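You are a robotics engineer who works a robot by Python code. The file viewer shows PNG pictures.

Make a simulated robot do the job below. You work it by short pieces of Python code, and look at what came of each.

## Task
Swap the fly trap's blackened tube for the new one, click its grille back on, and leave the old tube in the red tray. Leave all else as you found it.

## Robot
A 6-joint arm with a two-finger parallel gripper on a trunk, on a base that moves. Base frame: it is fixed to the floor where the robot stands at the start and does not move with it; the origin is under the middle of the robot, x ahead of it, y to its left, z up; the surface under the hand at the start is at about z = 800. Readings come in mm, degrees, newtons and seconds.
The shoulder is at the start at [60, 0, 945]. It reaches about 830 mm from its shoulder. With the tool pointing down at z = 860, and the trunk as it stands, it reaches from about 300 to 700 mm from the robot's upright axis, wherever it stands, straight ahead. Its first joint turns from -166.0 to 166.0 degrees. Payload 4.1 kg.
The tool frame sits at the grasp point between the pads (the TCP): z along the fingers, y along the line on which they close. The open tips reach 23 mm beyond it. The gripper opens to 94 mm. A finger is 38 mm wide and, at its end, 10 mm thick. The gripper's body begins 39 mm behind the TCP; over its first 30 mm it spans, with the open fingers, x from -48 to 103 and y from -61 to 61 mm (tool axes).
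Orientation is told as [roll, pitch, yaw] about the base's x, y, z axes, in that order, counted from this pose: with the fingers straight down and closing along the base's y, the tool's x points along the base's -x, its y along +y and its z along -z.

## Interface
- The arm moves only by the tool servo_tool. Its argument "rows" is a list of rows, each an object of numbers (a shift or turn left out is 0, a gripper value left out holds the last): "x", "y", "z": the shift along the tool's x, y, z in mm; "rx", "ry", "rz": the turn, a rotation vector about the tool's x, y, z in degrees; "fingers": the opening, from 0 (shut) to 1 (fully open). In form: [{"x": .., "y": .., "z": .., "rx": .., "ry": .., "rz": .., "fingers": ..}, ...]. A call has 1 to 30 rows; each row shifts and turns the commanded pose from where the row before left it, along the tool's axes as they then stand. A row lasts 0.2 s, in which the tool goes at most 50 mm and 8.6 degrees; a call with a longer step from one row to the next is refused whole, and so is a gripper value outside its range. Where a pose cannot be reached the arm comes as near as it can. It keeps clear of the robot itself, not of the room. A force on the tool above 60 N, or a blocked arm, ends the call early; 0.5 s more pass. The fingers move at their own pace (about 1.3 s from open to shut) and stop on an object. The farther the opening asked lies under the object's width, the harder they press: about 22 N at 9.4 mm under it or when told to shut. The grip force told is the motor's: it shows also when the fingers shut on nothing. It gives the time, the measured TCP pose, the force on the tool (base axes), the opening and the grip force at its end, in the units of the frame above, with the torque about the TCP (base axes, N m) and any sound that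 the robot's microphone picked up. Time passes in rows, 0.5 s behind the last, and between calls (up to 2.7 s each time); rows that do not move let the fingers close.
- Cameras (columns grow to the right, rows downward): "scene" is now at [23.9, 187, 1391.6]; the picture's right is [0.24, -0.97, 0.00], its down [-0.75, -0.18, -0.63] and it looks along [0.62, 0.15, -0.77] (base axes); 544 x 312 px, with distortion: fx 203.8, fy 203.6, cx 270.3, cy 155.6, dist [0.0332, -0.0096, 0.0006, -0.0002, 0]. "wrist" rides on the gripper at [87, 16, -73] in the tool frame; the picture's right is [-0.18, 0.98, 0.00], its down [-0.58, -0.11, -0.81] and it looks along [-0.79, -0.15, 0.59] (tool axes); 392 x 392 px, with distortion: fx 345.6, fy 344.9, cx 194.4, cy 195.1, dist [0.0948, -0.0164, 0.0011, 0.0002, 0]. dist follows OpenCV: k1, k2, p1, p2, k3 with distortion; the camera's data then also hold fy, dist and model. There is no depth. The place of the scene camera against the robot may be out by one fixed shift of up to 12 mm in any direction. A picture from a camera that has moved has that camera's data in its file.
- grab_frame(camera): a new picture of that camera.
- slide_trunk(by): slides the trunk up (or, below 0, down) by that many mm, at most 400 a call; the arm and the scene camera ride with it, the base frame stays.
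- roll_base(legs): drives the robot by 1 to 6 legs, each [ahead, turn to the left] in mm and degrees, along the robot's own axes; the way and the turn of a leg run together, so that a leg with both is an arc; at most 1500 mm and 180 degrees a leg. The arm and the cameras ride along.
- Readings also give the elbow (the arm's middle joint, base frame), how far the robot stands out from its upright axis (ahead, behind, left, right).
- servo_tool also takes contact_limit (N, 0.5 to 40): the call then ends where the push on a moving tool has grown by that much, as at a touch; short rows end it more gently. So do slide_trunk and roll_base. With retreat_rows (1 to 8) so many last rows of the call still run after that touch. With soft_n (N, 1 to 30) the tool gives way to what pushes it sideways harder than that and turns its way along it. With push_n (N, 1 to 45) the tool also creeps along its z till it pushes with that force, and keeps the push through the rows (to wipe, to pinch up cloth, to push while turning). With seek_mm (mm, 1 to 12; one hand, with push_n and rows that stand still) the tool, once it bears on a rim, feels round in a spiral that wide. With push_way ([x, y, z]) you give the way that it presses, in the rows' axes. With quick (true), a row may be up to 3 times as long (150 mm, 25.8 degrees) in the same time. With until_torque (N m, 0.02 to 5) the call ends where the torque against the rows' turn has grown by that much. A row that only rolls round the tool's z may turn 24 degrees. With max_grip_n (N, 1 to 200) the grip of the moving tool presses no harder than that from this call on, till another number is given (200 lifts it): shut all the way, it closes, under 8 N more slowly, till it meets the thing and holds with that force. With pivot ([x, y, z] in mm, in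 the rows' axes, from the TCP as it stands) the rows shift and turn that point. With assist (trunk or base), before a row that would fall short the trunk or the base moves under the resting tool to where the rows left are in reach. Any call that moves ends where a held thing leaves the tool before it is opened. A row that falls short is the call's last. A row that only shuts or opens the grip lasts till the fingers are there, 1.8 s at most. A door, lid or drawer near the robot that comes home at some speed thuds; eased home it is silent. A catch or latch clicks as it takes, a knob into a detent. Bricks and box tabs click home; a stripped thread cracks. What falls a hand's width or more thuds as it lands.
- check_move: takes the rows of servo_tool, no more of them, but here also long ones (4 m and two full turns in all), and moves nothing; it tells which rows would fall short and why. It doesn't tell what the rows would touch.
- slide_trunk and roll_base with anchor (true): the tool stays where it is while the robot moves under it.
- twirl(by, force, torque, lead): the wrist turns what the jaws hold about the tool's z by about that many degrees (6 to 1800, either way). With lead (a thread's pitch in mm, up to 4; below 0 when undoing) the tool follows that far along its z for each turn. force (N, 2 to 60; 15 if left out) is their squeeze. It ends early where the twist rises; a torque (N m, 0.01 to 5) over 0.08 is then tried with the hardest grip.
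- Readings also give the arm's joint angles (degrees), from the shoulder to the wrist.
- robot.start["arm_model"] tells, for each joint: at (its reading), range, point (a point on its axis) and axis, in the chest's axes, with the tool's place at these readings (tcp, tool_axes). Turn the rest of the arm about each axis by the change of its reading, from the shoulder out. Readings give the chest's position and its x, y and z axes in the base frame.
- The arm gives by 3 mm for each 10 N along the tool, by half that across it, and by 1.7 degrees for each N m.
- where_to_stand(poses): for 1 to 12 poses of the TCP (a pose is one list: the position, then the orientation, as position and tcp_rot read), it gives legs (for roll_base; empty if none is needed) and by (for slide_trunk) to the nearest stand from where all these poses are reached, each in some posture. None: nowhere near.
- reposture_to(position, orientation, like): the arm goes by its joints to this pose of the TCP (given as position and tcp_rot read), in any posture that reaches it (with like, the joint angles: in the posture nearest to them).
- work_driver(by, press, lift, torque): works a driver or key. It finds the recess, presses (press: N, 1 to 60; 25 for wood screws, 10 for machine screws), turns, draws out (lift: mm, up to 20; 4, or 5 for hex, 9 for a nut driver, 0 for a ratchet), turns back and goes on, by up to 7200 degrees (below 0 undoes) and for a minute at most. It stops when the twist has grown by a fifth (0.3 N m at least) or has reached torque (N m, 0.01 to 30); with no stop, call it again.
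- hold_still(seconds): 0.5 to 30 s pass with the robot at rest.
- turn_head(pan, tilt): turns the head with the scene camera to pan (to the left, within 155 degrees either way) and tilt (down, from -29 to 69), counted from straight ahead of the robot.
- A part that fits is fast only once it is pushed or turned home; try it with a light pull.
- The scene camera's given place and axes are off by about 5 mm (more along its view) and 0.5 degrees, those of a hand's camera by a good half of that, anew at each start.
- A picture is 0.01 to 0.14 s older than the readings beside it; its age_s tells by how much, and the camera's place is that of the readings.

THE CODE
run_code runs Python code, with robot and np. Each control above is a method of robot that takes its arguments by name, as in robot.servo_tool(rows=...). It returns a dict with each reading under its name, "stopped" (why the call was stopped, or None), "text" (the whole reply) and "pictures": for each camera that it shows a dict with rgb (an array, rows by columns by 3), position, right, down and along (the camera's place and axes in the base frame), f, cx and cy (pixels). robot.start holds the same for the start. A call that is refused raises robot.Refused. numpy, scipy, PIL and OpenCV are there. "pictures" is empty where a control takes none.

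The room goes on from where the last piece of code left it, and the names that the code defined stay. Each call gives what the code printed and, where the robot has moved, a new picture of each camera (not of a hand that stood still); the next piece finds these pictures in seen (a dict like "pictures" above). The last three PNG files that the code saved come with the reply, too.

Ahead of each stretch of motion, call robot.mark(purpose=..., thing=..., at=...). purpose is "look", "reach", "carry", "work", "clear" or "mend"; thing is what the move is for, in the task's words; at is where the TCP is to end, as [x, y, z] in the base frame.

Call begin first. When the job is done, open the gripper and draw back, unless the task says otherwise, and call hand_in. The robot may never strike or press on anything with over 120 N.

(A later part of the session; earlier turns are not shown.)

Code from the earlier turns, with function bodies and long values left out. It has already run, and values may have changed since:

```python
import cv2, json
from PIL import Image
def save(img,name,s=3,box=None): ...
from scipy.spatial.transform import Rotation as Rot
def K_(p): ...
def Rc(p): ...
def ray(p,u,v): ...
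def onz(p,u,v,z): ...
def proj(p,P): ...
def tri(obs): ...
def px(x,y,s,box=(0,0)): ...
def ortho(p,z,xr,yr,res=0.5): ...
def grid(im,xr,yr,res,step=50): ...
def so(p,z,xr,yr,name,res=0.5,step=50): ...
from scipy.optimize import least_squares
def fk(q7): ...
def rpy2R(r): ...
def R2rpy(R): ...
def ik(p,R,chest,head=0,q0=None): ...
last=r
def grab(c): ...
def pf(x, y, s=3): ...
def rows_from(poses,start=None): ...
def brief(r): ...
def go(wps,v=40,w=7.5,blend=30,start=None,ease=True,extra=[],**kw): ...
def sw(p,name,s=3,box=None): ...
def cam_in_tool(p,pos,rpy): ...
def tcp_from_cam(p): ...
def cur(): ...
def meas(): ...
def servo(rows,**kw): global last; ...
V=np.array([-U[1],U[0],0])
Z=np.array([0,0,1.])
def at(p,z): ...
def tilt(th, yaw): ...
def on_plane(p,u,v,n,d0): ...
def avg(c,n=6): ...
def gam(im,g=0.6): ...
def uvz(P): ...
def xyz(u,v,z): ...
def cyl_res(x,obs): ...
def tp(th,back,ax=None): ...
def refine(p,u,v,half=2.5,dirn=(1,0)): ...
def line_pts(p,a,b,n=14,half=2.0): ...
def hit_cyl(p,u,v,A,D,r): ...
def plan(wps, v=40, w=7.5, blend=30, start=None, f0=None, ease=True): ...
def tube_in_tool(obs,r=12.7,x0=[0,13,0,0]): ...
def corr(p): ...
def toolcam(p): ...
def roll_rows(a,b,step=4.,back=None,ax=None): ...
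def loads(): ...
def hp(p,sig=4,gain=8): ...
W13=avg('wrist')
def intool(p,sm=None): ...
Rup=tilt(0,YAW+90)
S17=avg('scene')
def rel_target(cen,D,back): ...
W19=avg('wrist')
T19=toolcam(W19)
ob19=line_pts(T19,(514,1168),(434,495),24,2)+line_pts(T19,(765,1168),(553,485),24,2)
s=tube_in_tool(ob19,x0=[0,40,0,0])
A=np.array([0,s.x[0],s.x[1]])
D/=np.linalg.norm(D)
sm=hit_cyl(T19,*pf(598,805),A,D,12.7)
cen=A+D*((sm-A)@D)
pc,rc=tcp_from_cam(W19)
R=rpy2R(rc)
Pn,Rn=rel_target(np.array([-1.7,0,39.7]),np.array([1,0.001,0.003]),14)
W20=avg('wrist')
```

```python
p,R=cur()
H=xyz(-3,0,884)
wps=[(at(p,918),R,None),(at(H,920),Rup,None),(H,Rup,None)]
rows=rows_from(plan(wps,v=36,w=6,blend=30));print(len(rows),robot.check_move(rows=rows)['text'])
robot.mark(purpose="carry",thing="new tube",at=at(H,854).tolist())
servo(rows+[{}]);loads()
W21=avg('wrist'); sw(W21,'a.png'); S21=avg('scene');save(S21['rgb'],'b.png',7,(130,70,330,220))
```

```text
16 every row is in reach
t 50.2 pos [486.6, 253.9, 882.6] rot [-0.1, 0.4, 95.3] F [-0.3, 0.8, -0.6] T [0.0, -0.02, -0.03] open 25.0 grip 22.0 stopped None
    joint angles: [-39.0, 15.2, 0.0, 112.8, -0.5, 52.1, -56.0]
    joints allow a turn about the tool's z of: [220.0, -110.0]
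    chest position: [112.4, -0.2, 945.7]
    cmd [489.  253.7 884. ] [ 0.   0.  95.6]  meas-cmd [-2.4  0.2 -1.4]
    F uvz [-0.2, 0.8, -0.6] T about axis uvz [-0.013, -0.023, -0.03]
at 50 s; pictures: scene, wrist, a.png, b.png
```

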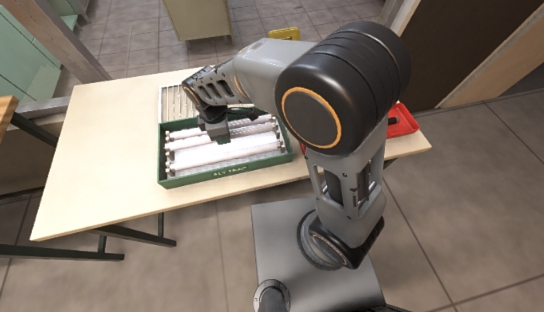

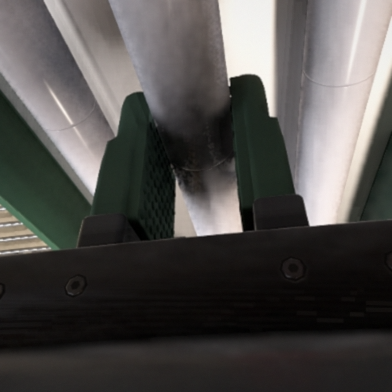

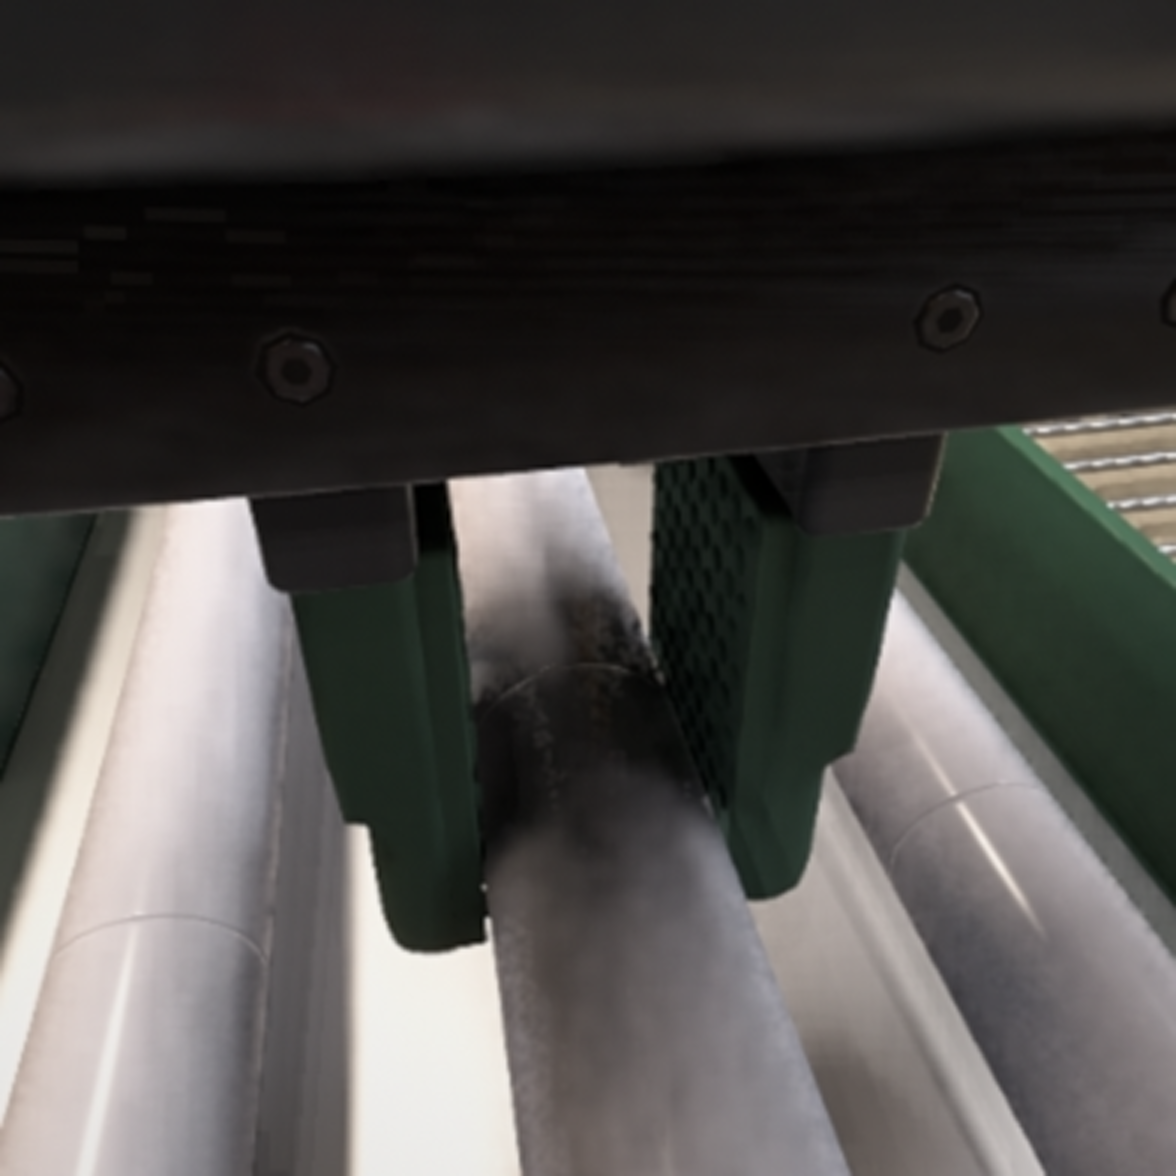

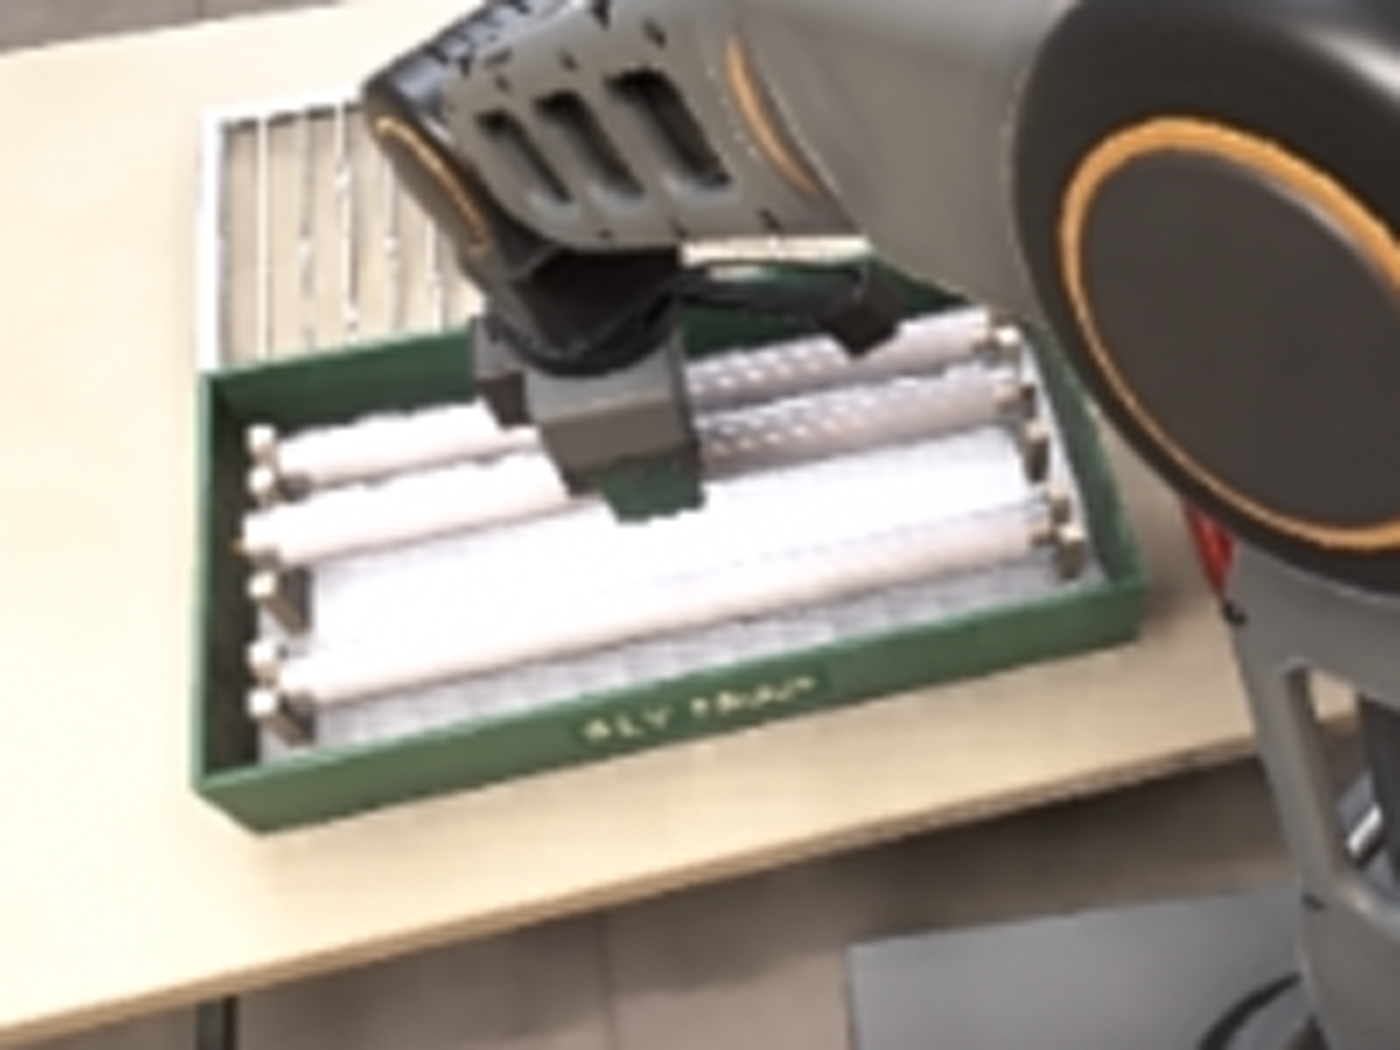

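```python
def seam_pts(p,pts):
    out=[];im=p['rgb'].astype('f4').mean(2)
    for e in pts:
        u,v=pf(*e);ts=np.arange(-5,5.01,.1)
        pr=np.mean([cv2.remap(im,np.full((1,len(ts)),u+du,'f4'),(v+ts)[None].astype('f4'),cv2.INTER_CUBIC)[0] for du in(-.5,0,.5)],0)
        g=np.abs(pr[20:-20]-(pr[:-40]+pr[40:])/2);out.append((p,u,v+ts[20:-20][np.argmax(g)]))
    return out
def fit_trap(T_,eN,sN,eF,sF,x0,P=None):
    def parts(x):
        R=Rot.from_rotvec(np.radians(x[3:6])).as_matrix();c=x[:3];Pp=x[6] if P is None else P;res=[]
        for sg,e,sp in((1,eN,sN),(-1,eF,sF)):
            A=c+sg*Pp*R[:,1];D=R[:,0]
            for p,u,v in e:
                o,d=ray(p,u,v);n=np.cross(d,D);n/=np.linalg.norm(n);res.append(abs((A-o)@n)-12.7)
            for p,u,v in sp: res.append((hit_cyl(p,u,v,A,D,12.7)-A)@D)
        res.append(0.001*(x[6]-56));return res
    s=least_squares(parts,x0,loss='soft_l1',f_scale=.15);return s
def show(p,obs,name):
    im=cv2.resize(gam(np.ascontiguousarray(p['rgb'][::-1,::-1]),.8),None,fx=3,fy=3,interpolation=cv2.INTER_CUBIC)
    for _,u,v in obs: cv2.circle(im,(int(round((391-u+.5)*3-.5)),int(round((391-v+.5)*3-.5))),1,(255,0,0),-1)
    Image.fromarray(im).save(name)
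T21=toolcam(W21)
eN=line_pts(T21,(163,520),(3,1150),20)+line_pts(T21,(292,620),(253,1168),20)
eF=line_pts(T21,(903,600),(1170,945),16)+line_pts(T21,(840,778),(1038,1168),16)
sN=seam_pts(T21,[(90,932),(120,920),(160,915),(200,920),(235,933)]);sF=seam_pts(T21,[(920,819),(945,803),(975,790),(1000,784)])
s=fit_trap(T21,eN,sN,eF,sF,[0,0,43,0,0,0,56]);print('trap in tool',np.round(s.x,2).tolist(),s.fun);X21=s.x
eH=line_pts(T21,(522,1168),(494,960),10)+line_pts(T21,(848,1168),(752,915),10)+line_pts(T21,(630,590),(587,475),8)
sH=seam_pts(T21,[(520,683),(550,668),(590,662),(625,668)])
s=tube_in_tool(eH);A=np.array([0,s.x[0],s.x[1]]);D=np.array([1,s.x[2],s.x[3]]);print('held',np.round(s.x,3).tolist(),[round((hit_cyl(*o,A,D,12.7)-A)@D,1) for o in sH])
show(W21,eN+eF+sN+sF+eH+sH,'a.png')
T13=toolcam(W13)
eN=line_pts(T13,(80,520),(3,712),10)+line_pts(T13,(250,600),(163,1168),20)
eF=line_pts(T13,(945,478),(1170,708),16)+line_pts(T13,(880,690),(1170,1110),16)
sN=seam_pts(T13,[(20,762),(60,752),(100,751),(140,759),(180,779)]);sF=seam_pts(T13,[(935,648),(960,628),(990,614),(1030,606)])
s=fit_trap(T13,eN,sN,eF,sF,[0,0,14,2,0,0,56]);print('W13 trap in tool',np.round(s.x,2).tolist(),s.fun)
eH=line_pts(T13,(516,1168),(495,960),10)+line_pts(T13,(839,1168),(750,915),10)+line_pts(T13,(628,590),(584,475),8)
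sH=seam_pts(T13,[(520,690),(550,677),(590,675),(625,681)])
s=tube_in_tool(eH);A=np.array([0,s.x[0],s.x[1]]);D=np.array([1,s.x[2],s.x[3]]);print('W13 held',np.round(s.x,3).tolist(),[round((hit_cyl(*o,A,D,12.7)-A)@D,1) for o in sH])
show(W13,eN+eF+sN+sF+eH+sH,'b.png')
print(tcp_from_cam(W21))
```

```text
trap in tool [2.19, -1.75, 42.5, 0.01, 0.22, -0.25, 54.85] [-0.1 -0.9 -0.8  0.3  0.3  0.2  0.2  0.1  0.1  0.1  0.1  0.1  0.1  0.1
  0.  -0.  -0.1 -0.  -0.1 -0.5  0.1  1.  -0.  -0.   0.   0.1 -0.1  0.1
  0.2  0.  -0.5  0.1 -0.   0.   0.  -0.  -0.1  0.1  0.1 -0.  -0.1  0.
 -0.  -0.   0.6  0.   0.  -0.1 -0.2  0.1  0.  -0.1 -0.1  0.1 -0.1 -0.1
 -0.2 -0.1 -0.1 -0.1  1.2 -0.  -0.1 -0.  -0.  -0.1 -0.  -0.1  0.1 -0.1
 -0.   0.1 -0.  -0.   0.  -0.  -0.  -0.1  0.1  0.1 -0.7 -0. ]
held [-0.012, 14.414, -0.001, -0.013] [np.float64(0.2), np.float64(-0.8), np.float64(0.0), np.float64(0.3)]
W13 trap in tool [-0.32, 0.04, 15.88, 1.88, 0.86, -0.17, 55.01] [ 0.  -0.1 -0.  -0.  -0.  -0.  -0.1 -0.1 -0.   0.2  1.4  0.4 -0.6 -0.4
 -0.3 -0.3  0.2 -0.2  0.1 -0.1 -0.1 -0.1  0.1  0.   0.1  0.3  0.6  0.1
 -0.1 -0.3  0.   0.1 -0.2 -0.3  0.3  0.2  0.1  0.1  0.2  0.1  0.2 -0.
  0.  -0.   0.   0.  -0.  -0.  -0.2 -0.2 -0.2  0.1  0.1  0.2  0.2  0.2
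  0.2  0.2  0.1  0.1 -0.  -0.2 -0.2 -0.3 -0.3 -0.4 -1.6 -0.2 -0.   0.
  0.8 -0. ]
W13 held [0.682, 13.902, -0.013, 0.033] [np.float64(1.8), np.float64(0.9), np.float64(1.8), np.float64(1.7)]
(array([487.5, 253.2, 882.7]), array([-0.1,  0.3, 95.4]))
at 50 s; pictures: a.png, b.png
```

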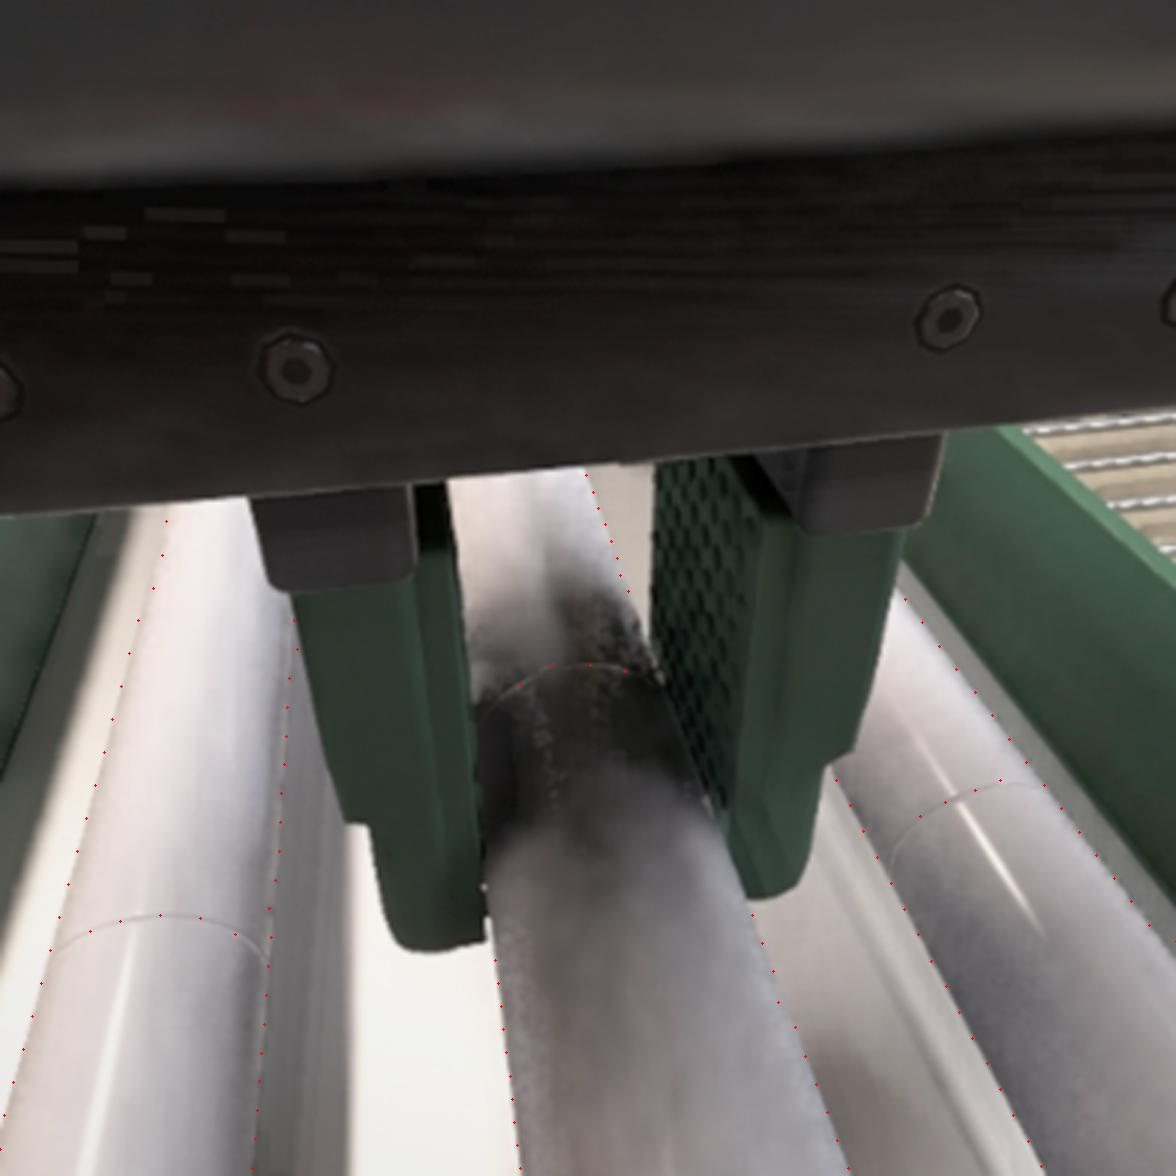

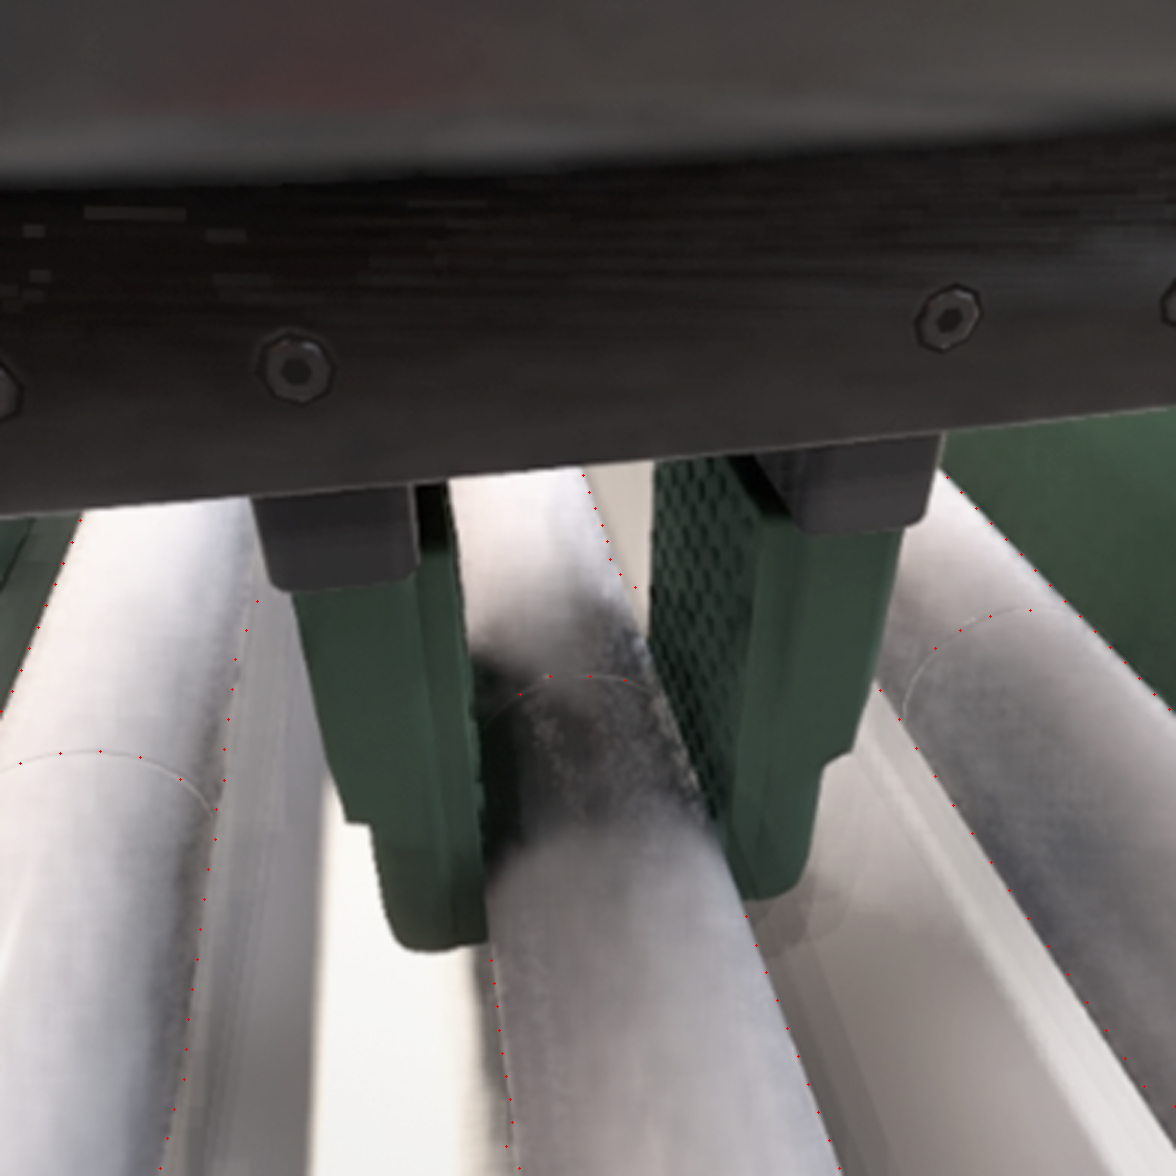

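```python
p,R=cur()
Rs=R@Rot.from_rotvec(np.radians([0,0.2,-0.2])).as_matrix()
P1=p+R@np.array([2.0,-1.7,0])
SEAT=P1-28.2*Z
robot.mark(purpose="carry",thing="new tube",at=SEAT.tolist())
poses=[(P1-1.5*Z,Rs,None)]+[(P1-h*Z,Rs,None) for h in np.arange(3.5,30,2.5)]
r=servo(rows_from(poses),contact_limit=5);loads()
W22=avg('wrist'); sw(W22,'a.png'); S22=avg('scene');save(S22['rgb'],'b.png',7,(130,70,330,220))
```

```text
t 52.5 pos [490.3, 251.4, 868.2] rot [-0.3, 0.8, 95.3] F [-0.1, -0.9, -0.4] T [-0.07, -0.01, -0.06] open 25.0 grip 22.2 stopped stopped in row 9: the force on the tool changed by as much as was asked; the commanded pose now lies on the row's line, as far along as the tool got
    joint angles: [-38.6, 16.6, 0.0, 113.6, -1.2, 49.9, -55.9]
    joints allow a turn about the tool's z of: [230.0, -110.0]
    chest position: [112.4, -0.2, 945.7]
    stopped in row 9: the force on the tool changed by as much as was asked; the commanded pose now lies on the row's line, as far along as the tool got
    cmd [490.3 251.4 868.2] [-0.3  0.8 95.3]  meas-cmd [0. 0. 0.]
    F uvz [-0.2, -0.9, -0.4] T about axis uvz [-0.059, -0.006, -0.06]
at 52 s; pictures: scene, wrist, a.png, b.png
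```

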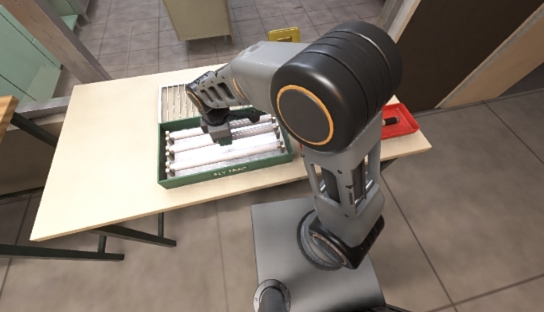

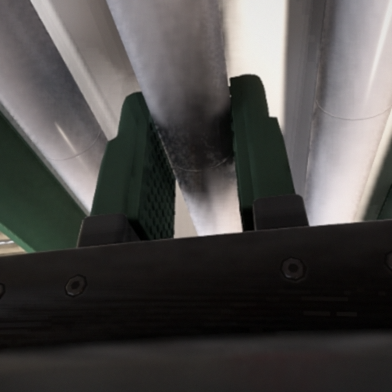

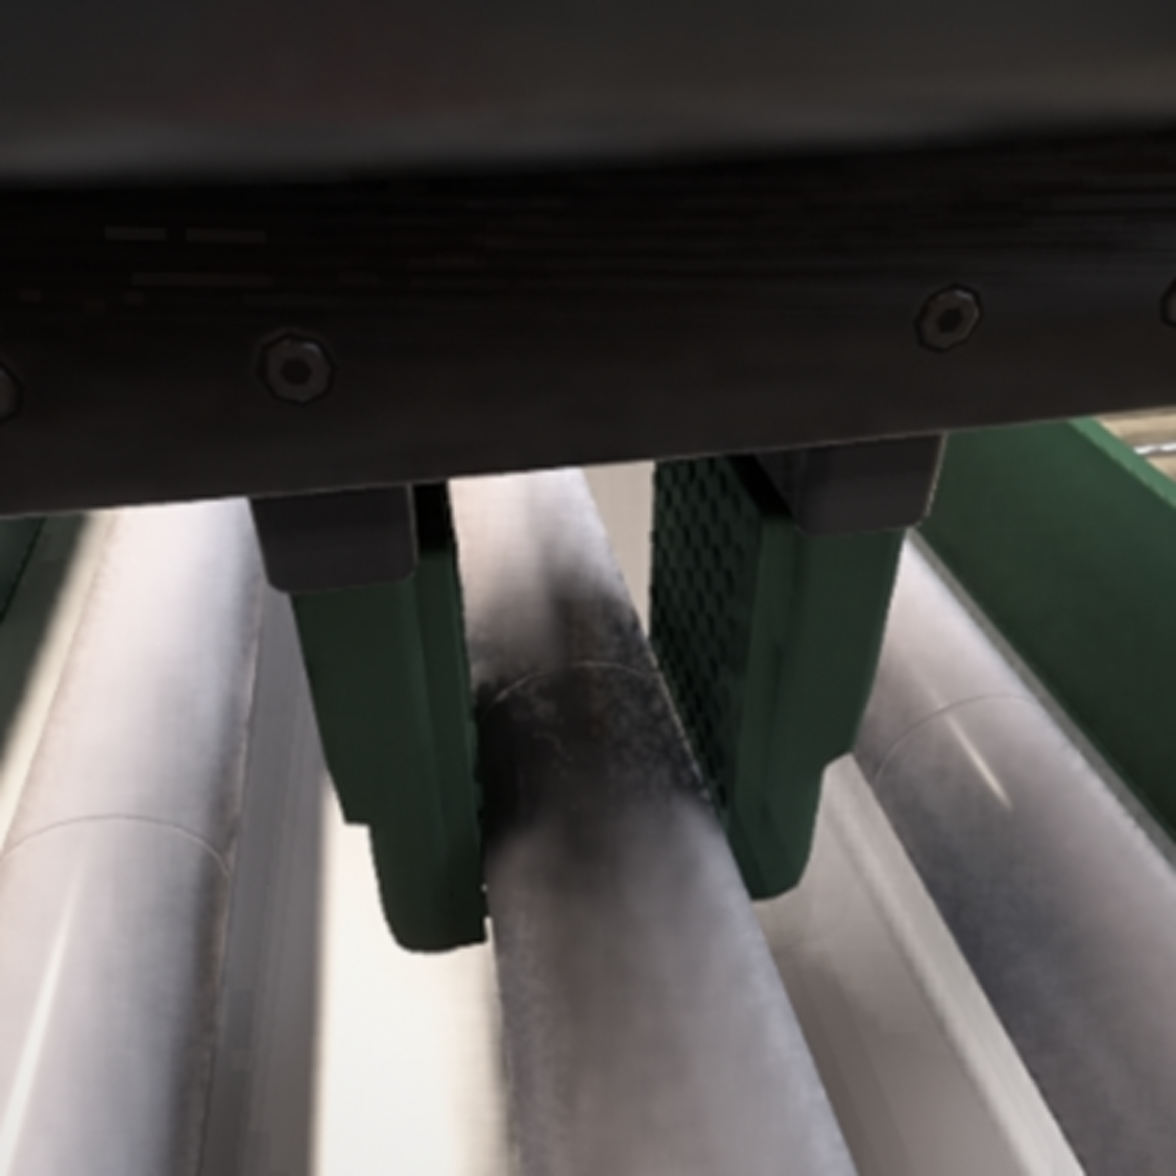

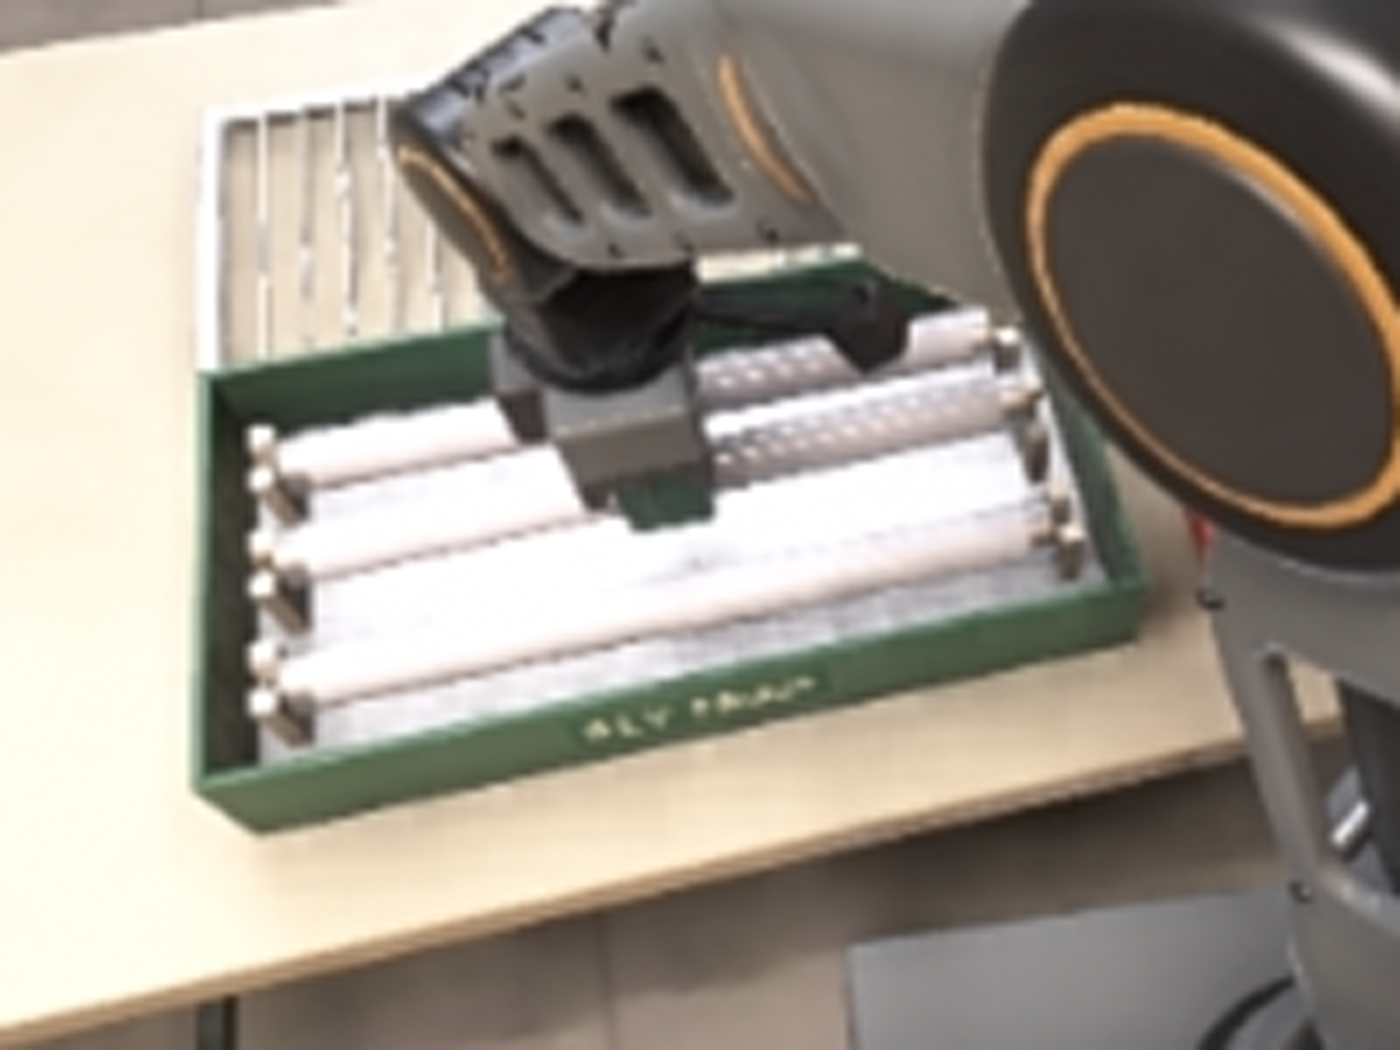

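```python
T22=toolcam(W22)
eN=line_pts(T22,(108,520),(3,845),14)+line_pts(T22,(260,590),(210,1168),20)
eF=line_pts(T22,(910,540),(1170,845),16)+line_pts(T22,(860,762),(1115,1168),16)
sN=seam_pts(T22,[(40,832),(80,820),(120,816),(160,823),(195,838)]);sF=seam_pts(T22,[(915,727),(940,711),(970,699),(1000,695)])
s=fit_trap(T22,eN,sN,eF,sF,[0,0,28,0,0,0,55],P=54.9);print('trap in tool',np.round(s.x,2).tolist(),s.fun);X22=s.x
eH=line_pts(T22,(519,1168),(494,960),10)+line_pts(T22,(857,1168),(755,915),10)+line_pts(T22,(628,590),(583,475),8)
sH=seam_pts(T22,[(520,682),(550,668),(590,662),(625,667)])
s=tube_in_tool(eH);A=np.array([0,s.x[0],s.x[1]]);D=np.array([1,s.x[2],s.x[3]]);print('held',np.round(s.x,3).tolist(),[round((hit_cyl(*o,A,D,12.7)-A)@D,1) for o in sH],s.fun)
show(W22,eN+eF+sN+sF+eH+sH,'a.png')
print(tcp_from_cam(W22))
S22=avg('scene',16)
a=np.vstack([np.hstack([gam(q['rgb'],1.6)[135:170,158:193],gam(q['rgb'],1.6)[112:147,256:291]]) for q in (S17,S22)])
save(a,'b.png',16)
```

```text
trap in tool [-0.26, -0.15, 28.01, -1.13, 1.57, -1.23, 56.0] [-0.8  1.4  1.3  1.3 -0.   0.1  0.  -0.1 -0.1 -0.1 -0.  -0.1 -0.1  0.2
  0.3  0.3  0.3  0.1 -0.  -0.1 -0.1  0.  -0.4 -0.1  0.3 -0.2 -0.1  0.2
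 -0.3  0.1  0.1  0.1  0.1  0.1 -0.1 -0.  -0.1 -0.   0.6  0.6  0.3  0.2
 -0.1 -0.2  1.4 -0.6 -0.8 -0.8 -0.9  0.7  0.6  0.5  0.3  0.2  0.3  0.6
  0.8  0.8  0.8  0.7  0.7 -0.7 -0.6  0.4 -0.1  0.4  0.3 -0.9 -0.3 -0.8
  0.2 -0.7 -0.1  0.1  0.3  0. ]
held [-1.014, 17.264, 0.036, -0.152] [np.float64(-3.0), np.float64(-2.9), np.float64(-2.4), np.float64(-2.8)] [-0.7  0.   0.1 -0.   0.2  0.2 -0.1 -0.2 -0.1  0.  -0.   0.  -0.  -0.
  0.   0.1 -0.  -0.  -0.  -0.   0.1  0.1  0.  -0.4  0.   0.1 -0.1  0. ]
(array([489.5, 250.6, 868.6]), array([-0.4,  0.8, 95.3]))
at 52 s; pictures: a.png, b.png
```

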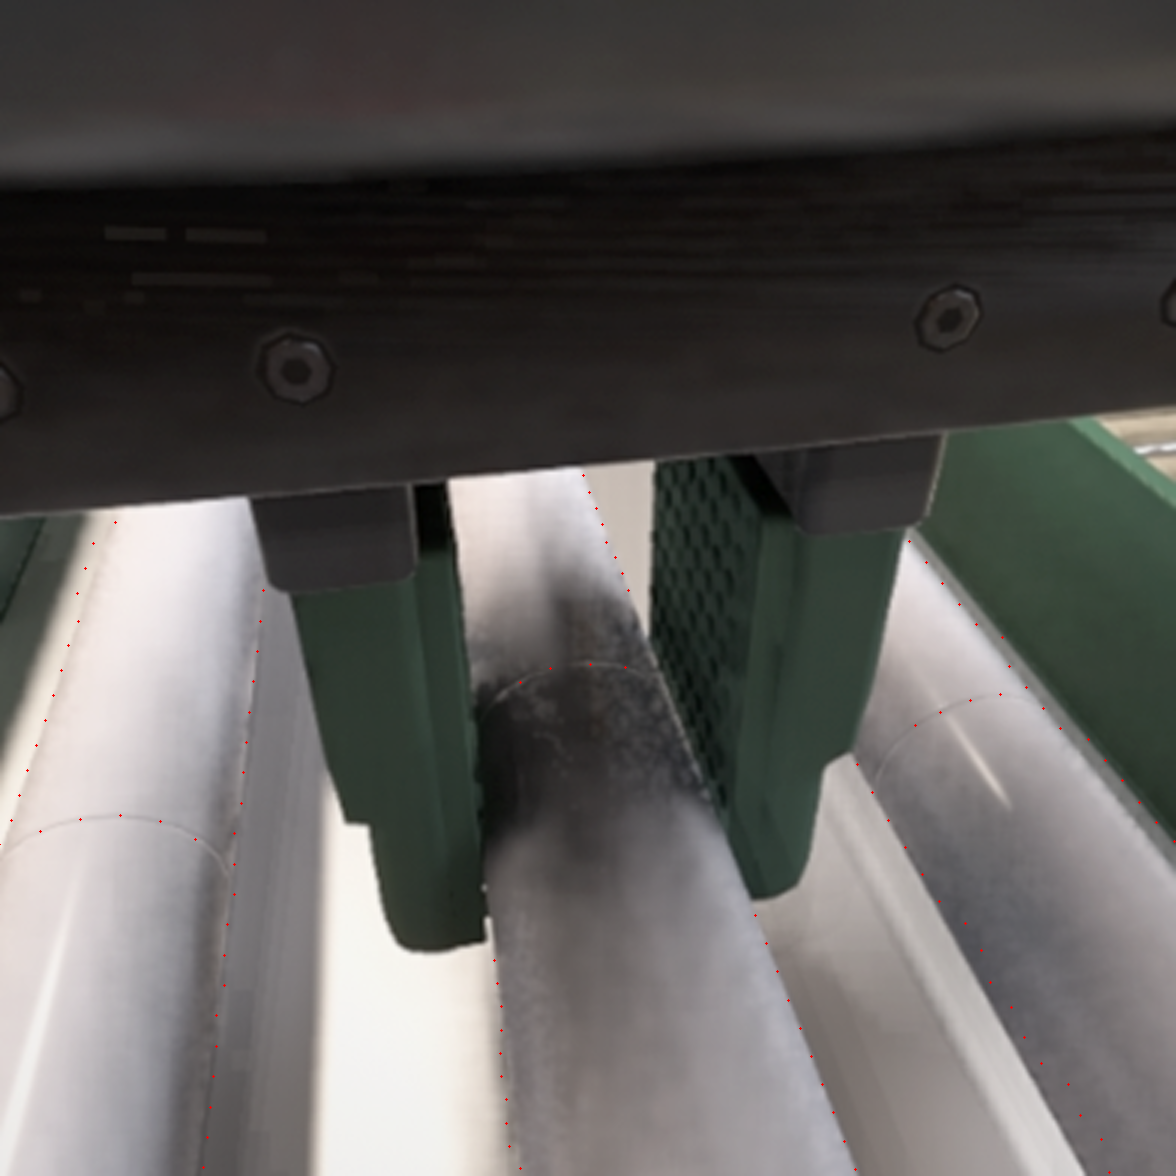

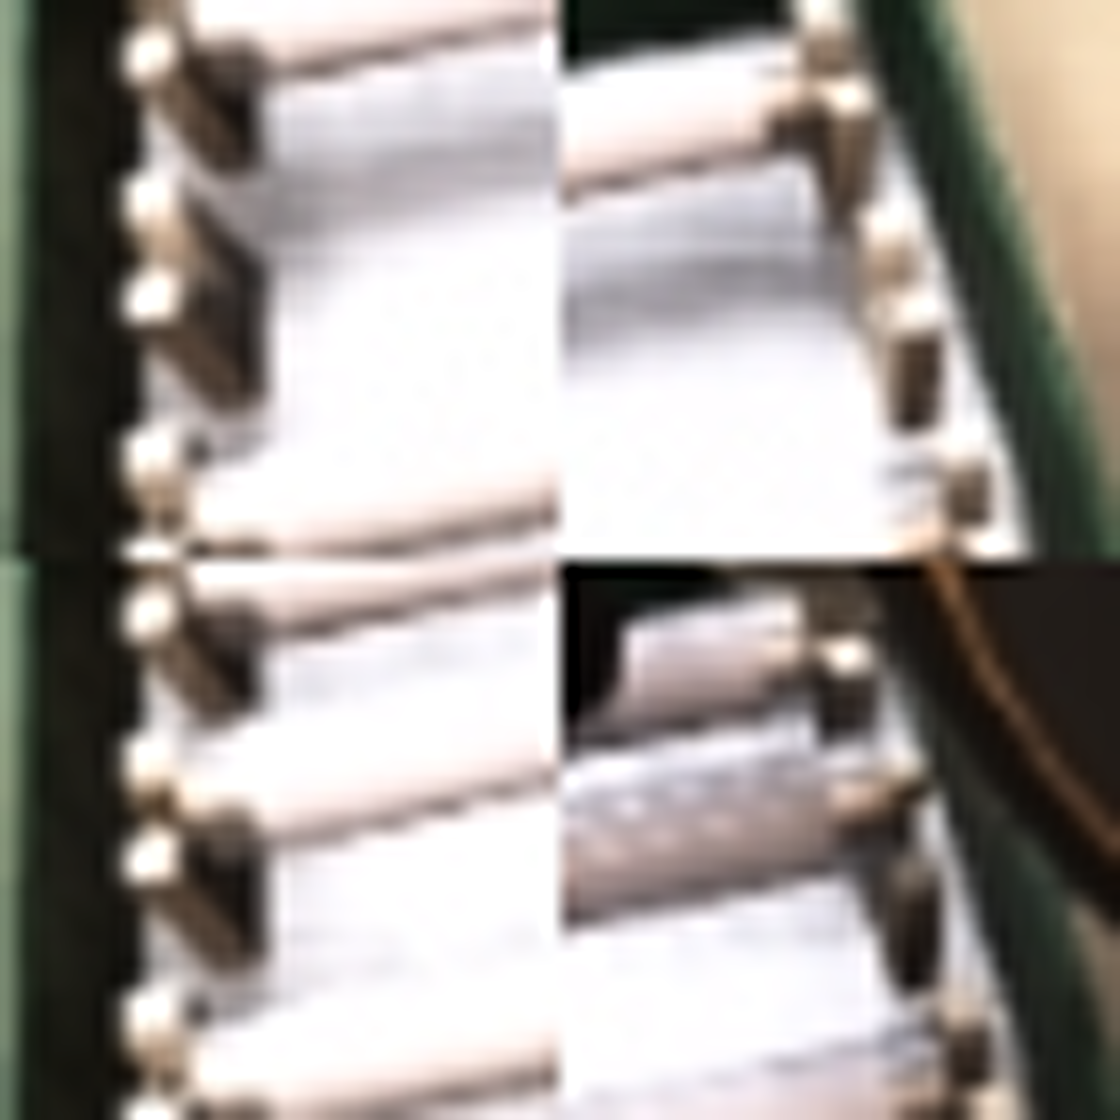

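```python
def sil(T_,A,D,xs,side,r=12.7):
    o=np.array(T_['position']);D=D/np.linalg.norm(D);w=o-A;w=w-(w@D)*D;L=np.linalg.norm(w);e1=w/L;e2=np.cross(D,e1)
    n=e1*r/L+side*e2*np.sqrt(1-(r/L)**2);return proj(T_,[A+x*D+r*n for x in xs])
def vis(u,v):
    x,y=(391-u)*3+1,(391-v)*3+1
    if not(6<x<1170 and 6<y<1170): return False
    if y<530-x*0.095: return False
    for poly in ([(235,480),(462,470),(495,955),(375,965),(330,830),(265,600)],[(640,450),(955,420),(935,535),(865,760),(810,905),(738,910),(640,640)]):
        if cv2.pointPolygonTest(np.array(poly,'f4'),(float(x),float(y)),False)>=0: return False
    return True
def edges(T_,A,D,half=1.2):
    out=[]
    for side in(1,-1):
        uv=sil(T_,A,D,np.arange(-90,60,3.),side);d=uv[-1]-uv[0];nr=np.array([d[1],-d[0]])
        out+=[(T_,*refine(T_,u,v,half,nr)) for u,v in uv if vis(u,v)]
    return out
def refit(T_,x,sN,sF,P=54.9):
    x=np.array(x,float)
    for half in (2.5,1.5,1.0):
        R=Rot.from_rotvec(np.radians(x[3:6])).as_matrix()
        eN=edges(T_,x[:3]+P*R[:,1],R[:,0],half);eF=edges(T_,x[:3]-P*R[:,1],R[:,0],half)
        s=fit_trap(T_,eN,sN,eF,sF,x,P=P);x=s.x
    print('trap',np.round(x,2).tolist(),'med',np.median(np.abs(s.fun)).round(3));return x,eN+eF
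X22,e=refit(T22,[-0.6,0.8,28.3,-.2,.7,-.3,55],sN,sF)
def held(T_,sH,sl=0.):
    x=np.array([0,14.3,sl])
    for half in (3,1.5,1.0):
        eH=edges(T_,np.array([x[0]*0,0,x[1]]),np.array([1,0,x[2]]),half)
        def f(x):
            A=np.array([0,0,x[1]]);D=np.array([1,0,x[2]]);D/=np.linalg.norm(D);res=[]
            for p,u,v in eH:
                o,d=ray(p,u,v);n=np.cross(d,D);n/=np.linalg.norm(n);res.append(abs((A-o)@n)-12.7)
            for p,u,v in sH: res.append((hit_cyl(p,u,v,A,D,12.7)-A)@D-x[0])
            return res
        s=least_squares(f,x,loss='soft_l1',f_scale=.1);x=s.x
    print('held x,z,slope',np.round(x,3).tolist(),'med',np.median(np.abs(s.fun)).round(3));return x,eH
h22,eH=held(T22,sH,-.04);show(W22,e+eH+sN+sF+sH,'a.png')
h21,_=held(T21,seam_pts(T21,[(520,683),(550,668),(590,662),(625,668)]))
T20=toolcam(W20);held(T20,seam_pts(T20,[(520,683),(550,668),(590,662),(625,668)]))
held(T13,seam_pts(T13,[(520,690),(550,677),(590,675),(625,681)]))
X21,_=refit(T21,X21,seam_pts(T21,[(90,932),(120,920),(160,915),(200,920),(235,933)]),seam_pts(T21,[(920,819),(945,803),(975,790),(1000,784)]))
_=refit(T13,[-.3,0,15.9,1.9,.5,-.1,55],seam_pts(T13,[(20,762),(60,752),(100,751),(140,759),(180,779)]),seam_pts(T13,[(935,648),(960,628),(990,614),(1030,606)]))
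```

```text
trap [-1.57, 0.69, 29.13, -0.37, -0.16, -0.2, 56.0] med 0.085
held x,z,slope [0.193, 14.257, -0.043] med 0.061
held x,z,slope [0.118, 14.439, -0.016] med 0.068
held x,z,slope [0.055, 14.186, -0.015] med 0.058
held x,z,slope [-0.467, 16.293, -0.011] med 0.059
trap [2.12, -1.81, 42.58, -0.14, 0.14, -0.33, 56.0] med 0.06
trap [-0.31, 0.17, 15.85, 2.0, 0.54, 0.04, 56.0] med 0.046
at 52 s; pictures: a.png
```

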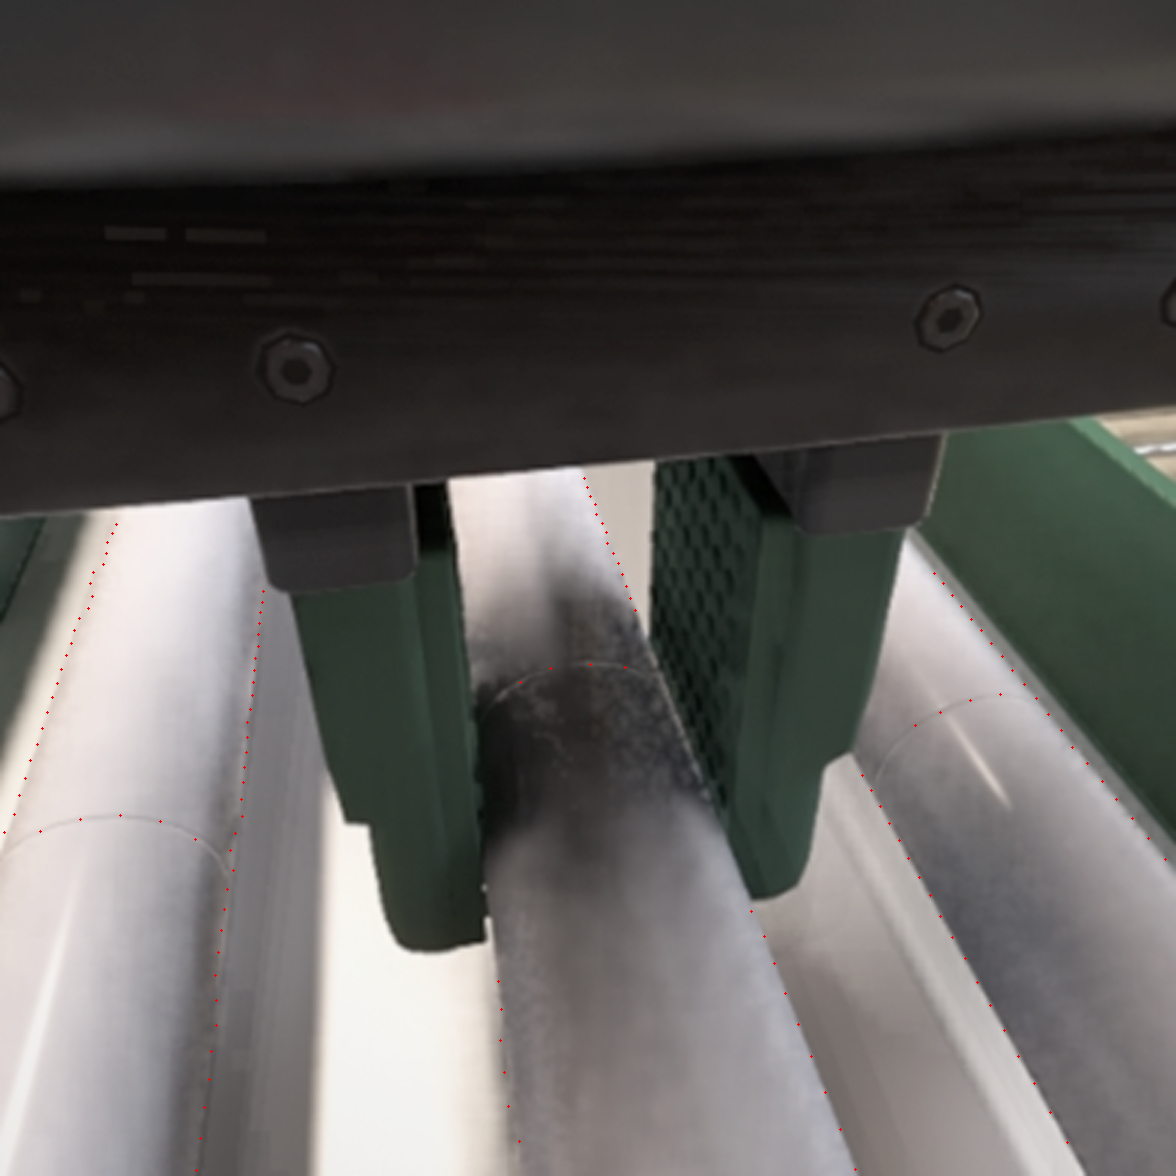

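```python
robot.mark(purpose="mend",thing="new tube",at=(meas()[0]+3*V).tolist())
r=servo([dict(x=-0.7,y=0.2) for i in range(4)]+[dict(x=-0.5),{}],contact_limit=3);loads()
W23=avg('wrist');T23=toolcam(W23)
def seam_model(T_,A,D,angs):
    D=D/np.linalg.norm(D);o=np.array(T_['position']);w=o-A;w=w-(w@D)*D;e1=w/np.linalg.norm(w);e2=np.cross(D,e1)
    uv=proj(T_,[A+12.7*(e1*np.cos(a)+e2*np.sin(a)) for a in np.radians(angs)])
    return [((391-u)*3+1,(391-v)*3+1) for u,v in uv if vis(u,v)]
def locate(p,x0,h0):
    T_=toolcam(p);x=np.array(x0,float)
    for k in range(2):
        R=Rot.from_rotvec(np.radians(x[3:6])).as_matrix()
        sN=seam_pts(T_,seam_model(T_,x[:3]+54.9*R[:,1],R[:,0],[-30,-15,0,15,30]));sF=seam_pts(T_,seam_model(T_,x[:3]-54.9*R[:,1],R[:,0],[-15,0,15,30,-30]))
        x,e=refit(T_,x,sN,sF)
    sH=seam_pts(T_,seam_model(T_,np.array([h0[0],0,h0[1]]),np.array([1,0,h0[2]]),[-30,-15,0,15,30]))
    h,eH=held(T_,sH,h0[2]);show(p,e+eH+sN+sF+sH,'a.png')
    sl=h[2]+np.radians(x[4]);print('tube-seat: axial',round(h[0]-x[0],1),'across',round(-x[1],1),'height',round(x[2]-h[1],1),'right end',round(x[2]-h[1]-160*sl,1),'left end',round(x[2]-h[1]+160*sl,1))
    return x,h
X23,h23=locate(W23,X22+[2.5,-.6,0,0,0,0,0],h22)
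```

```text
t 53.9 pos [487.4, 253.1, 867.8] rot [-0.3, 0.2, 95.5] F [0.1, 0.6, -0.5] T [-0.03, 0.01, 0.0] open 25.0 grip 21.9 stopped None
    joint angles: [-38.8, 16.7, 0.0, 113.5, -0.4, 49.8, -56.5]
    joints allow a turn about the tool's z of: [230.0, -110.0]
    chest position: [112.4, -0.3, 945.7]
    cmd [489.2 254.6 868.1] [-0.3  0.8 95.3]  meas-cmd [-1.8 -1.5 -0.3]
    F uvz [0.2, 0.6, -0.5] T about axis uvz [-0.037, 0.015, -0.0]
trap [1.09, -0.54, 28.53, -0.6, -0.63, -0.42, 56.0] med 0.111
trap [0.79, -0.78, 28.54, -0.97, -1.5, -0.89, 56.0] med 0.158
held x,z,slope [0.097, 14.302, -0.041] med 0.052
tube-seat: axial -0.7 across 0.8 height 14.2 right end 25.1 left end 3.4
at 54 s; pictures: scene, wrist, a.png
```

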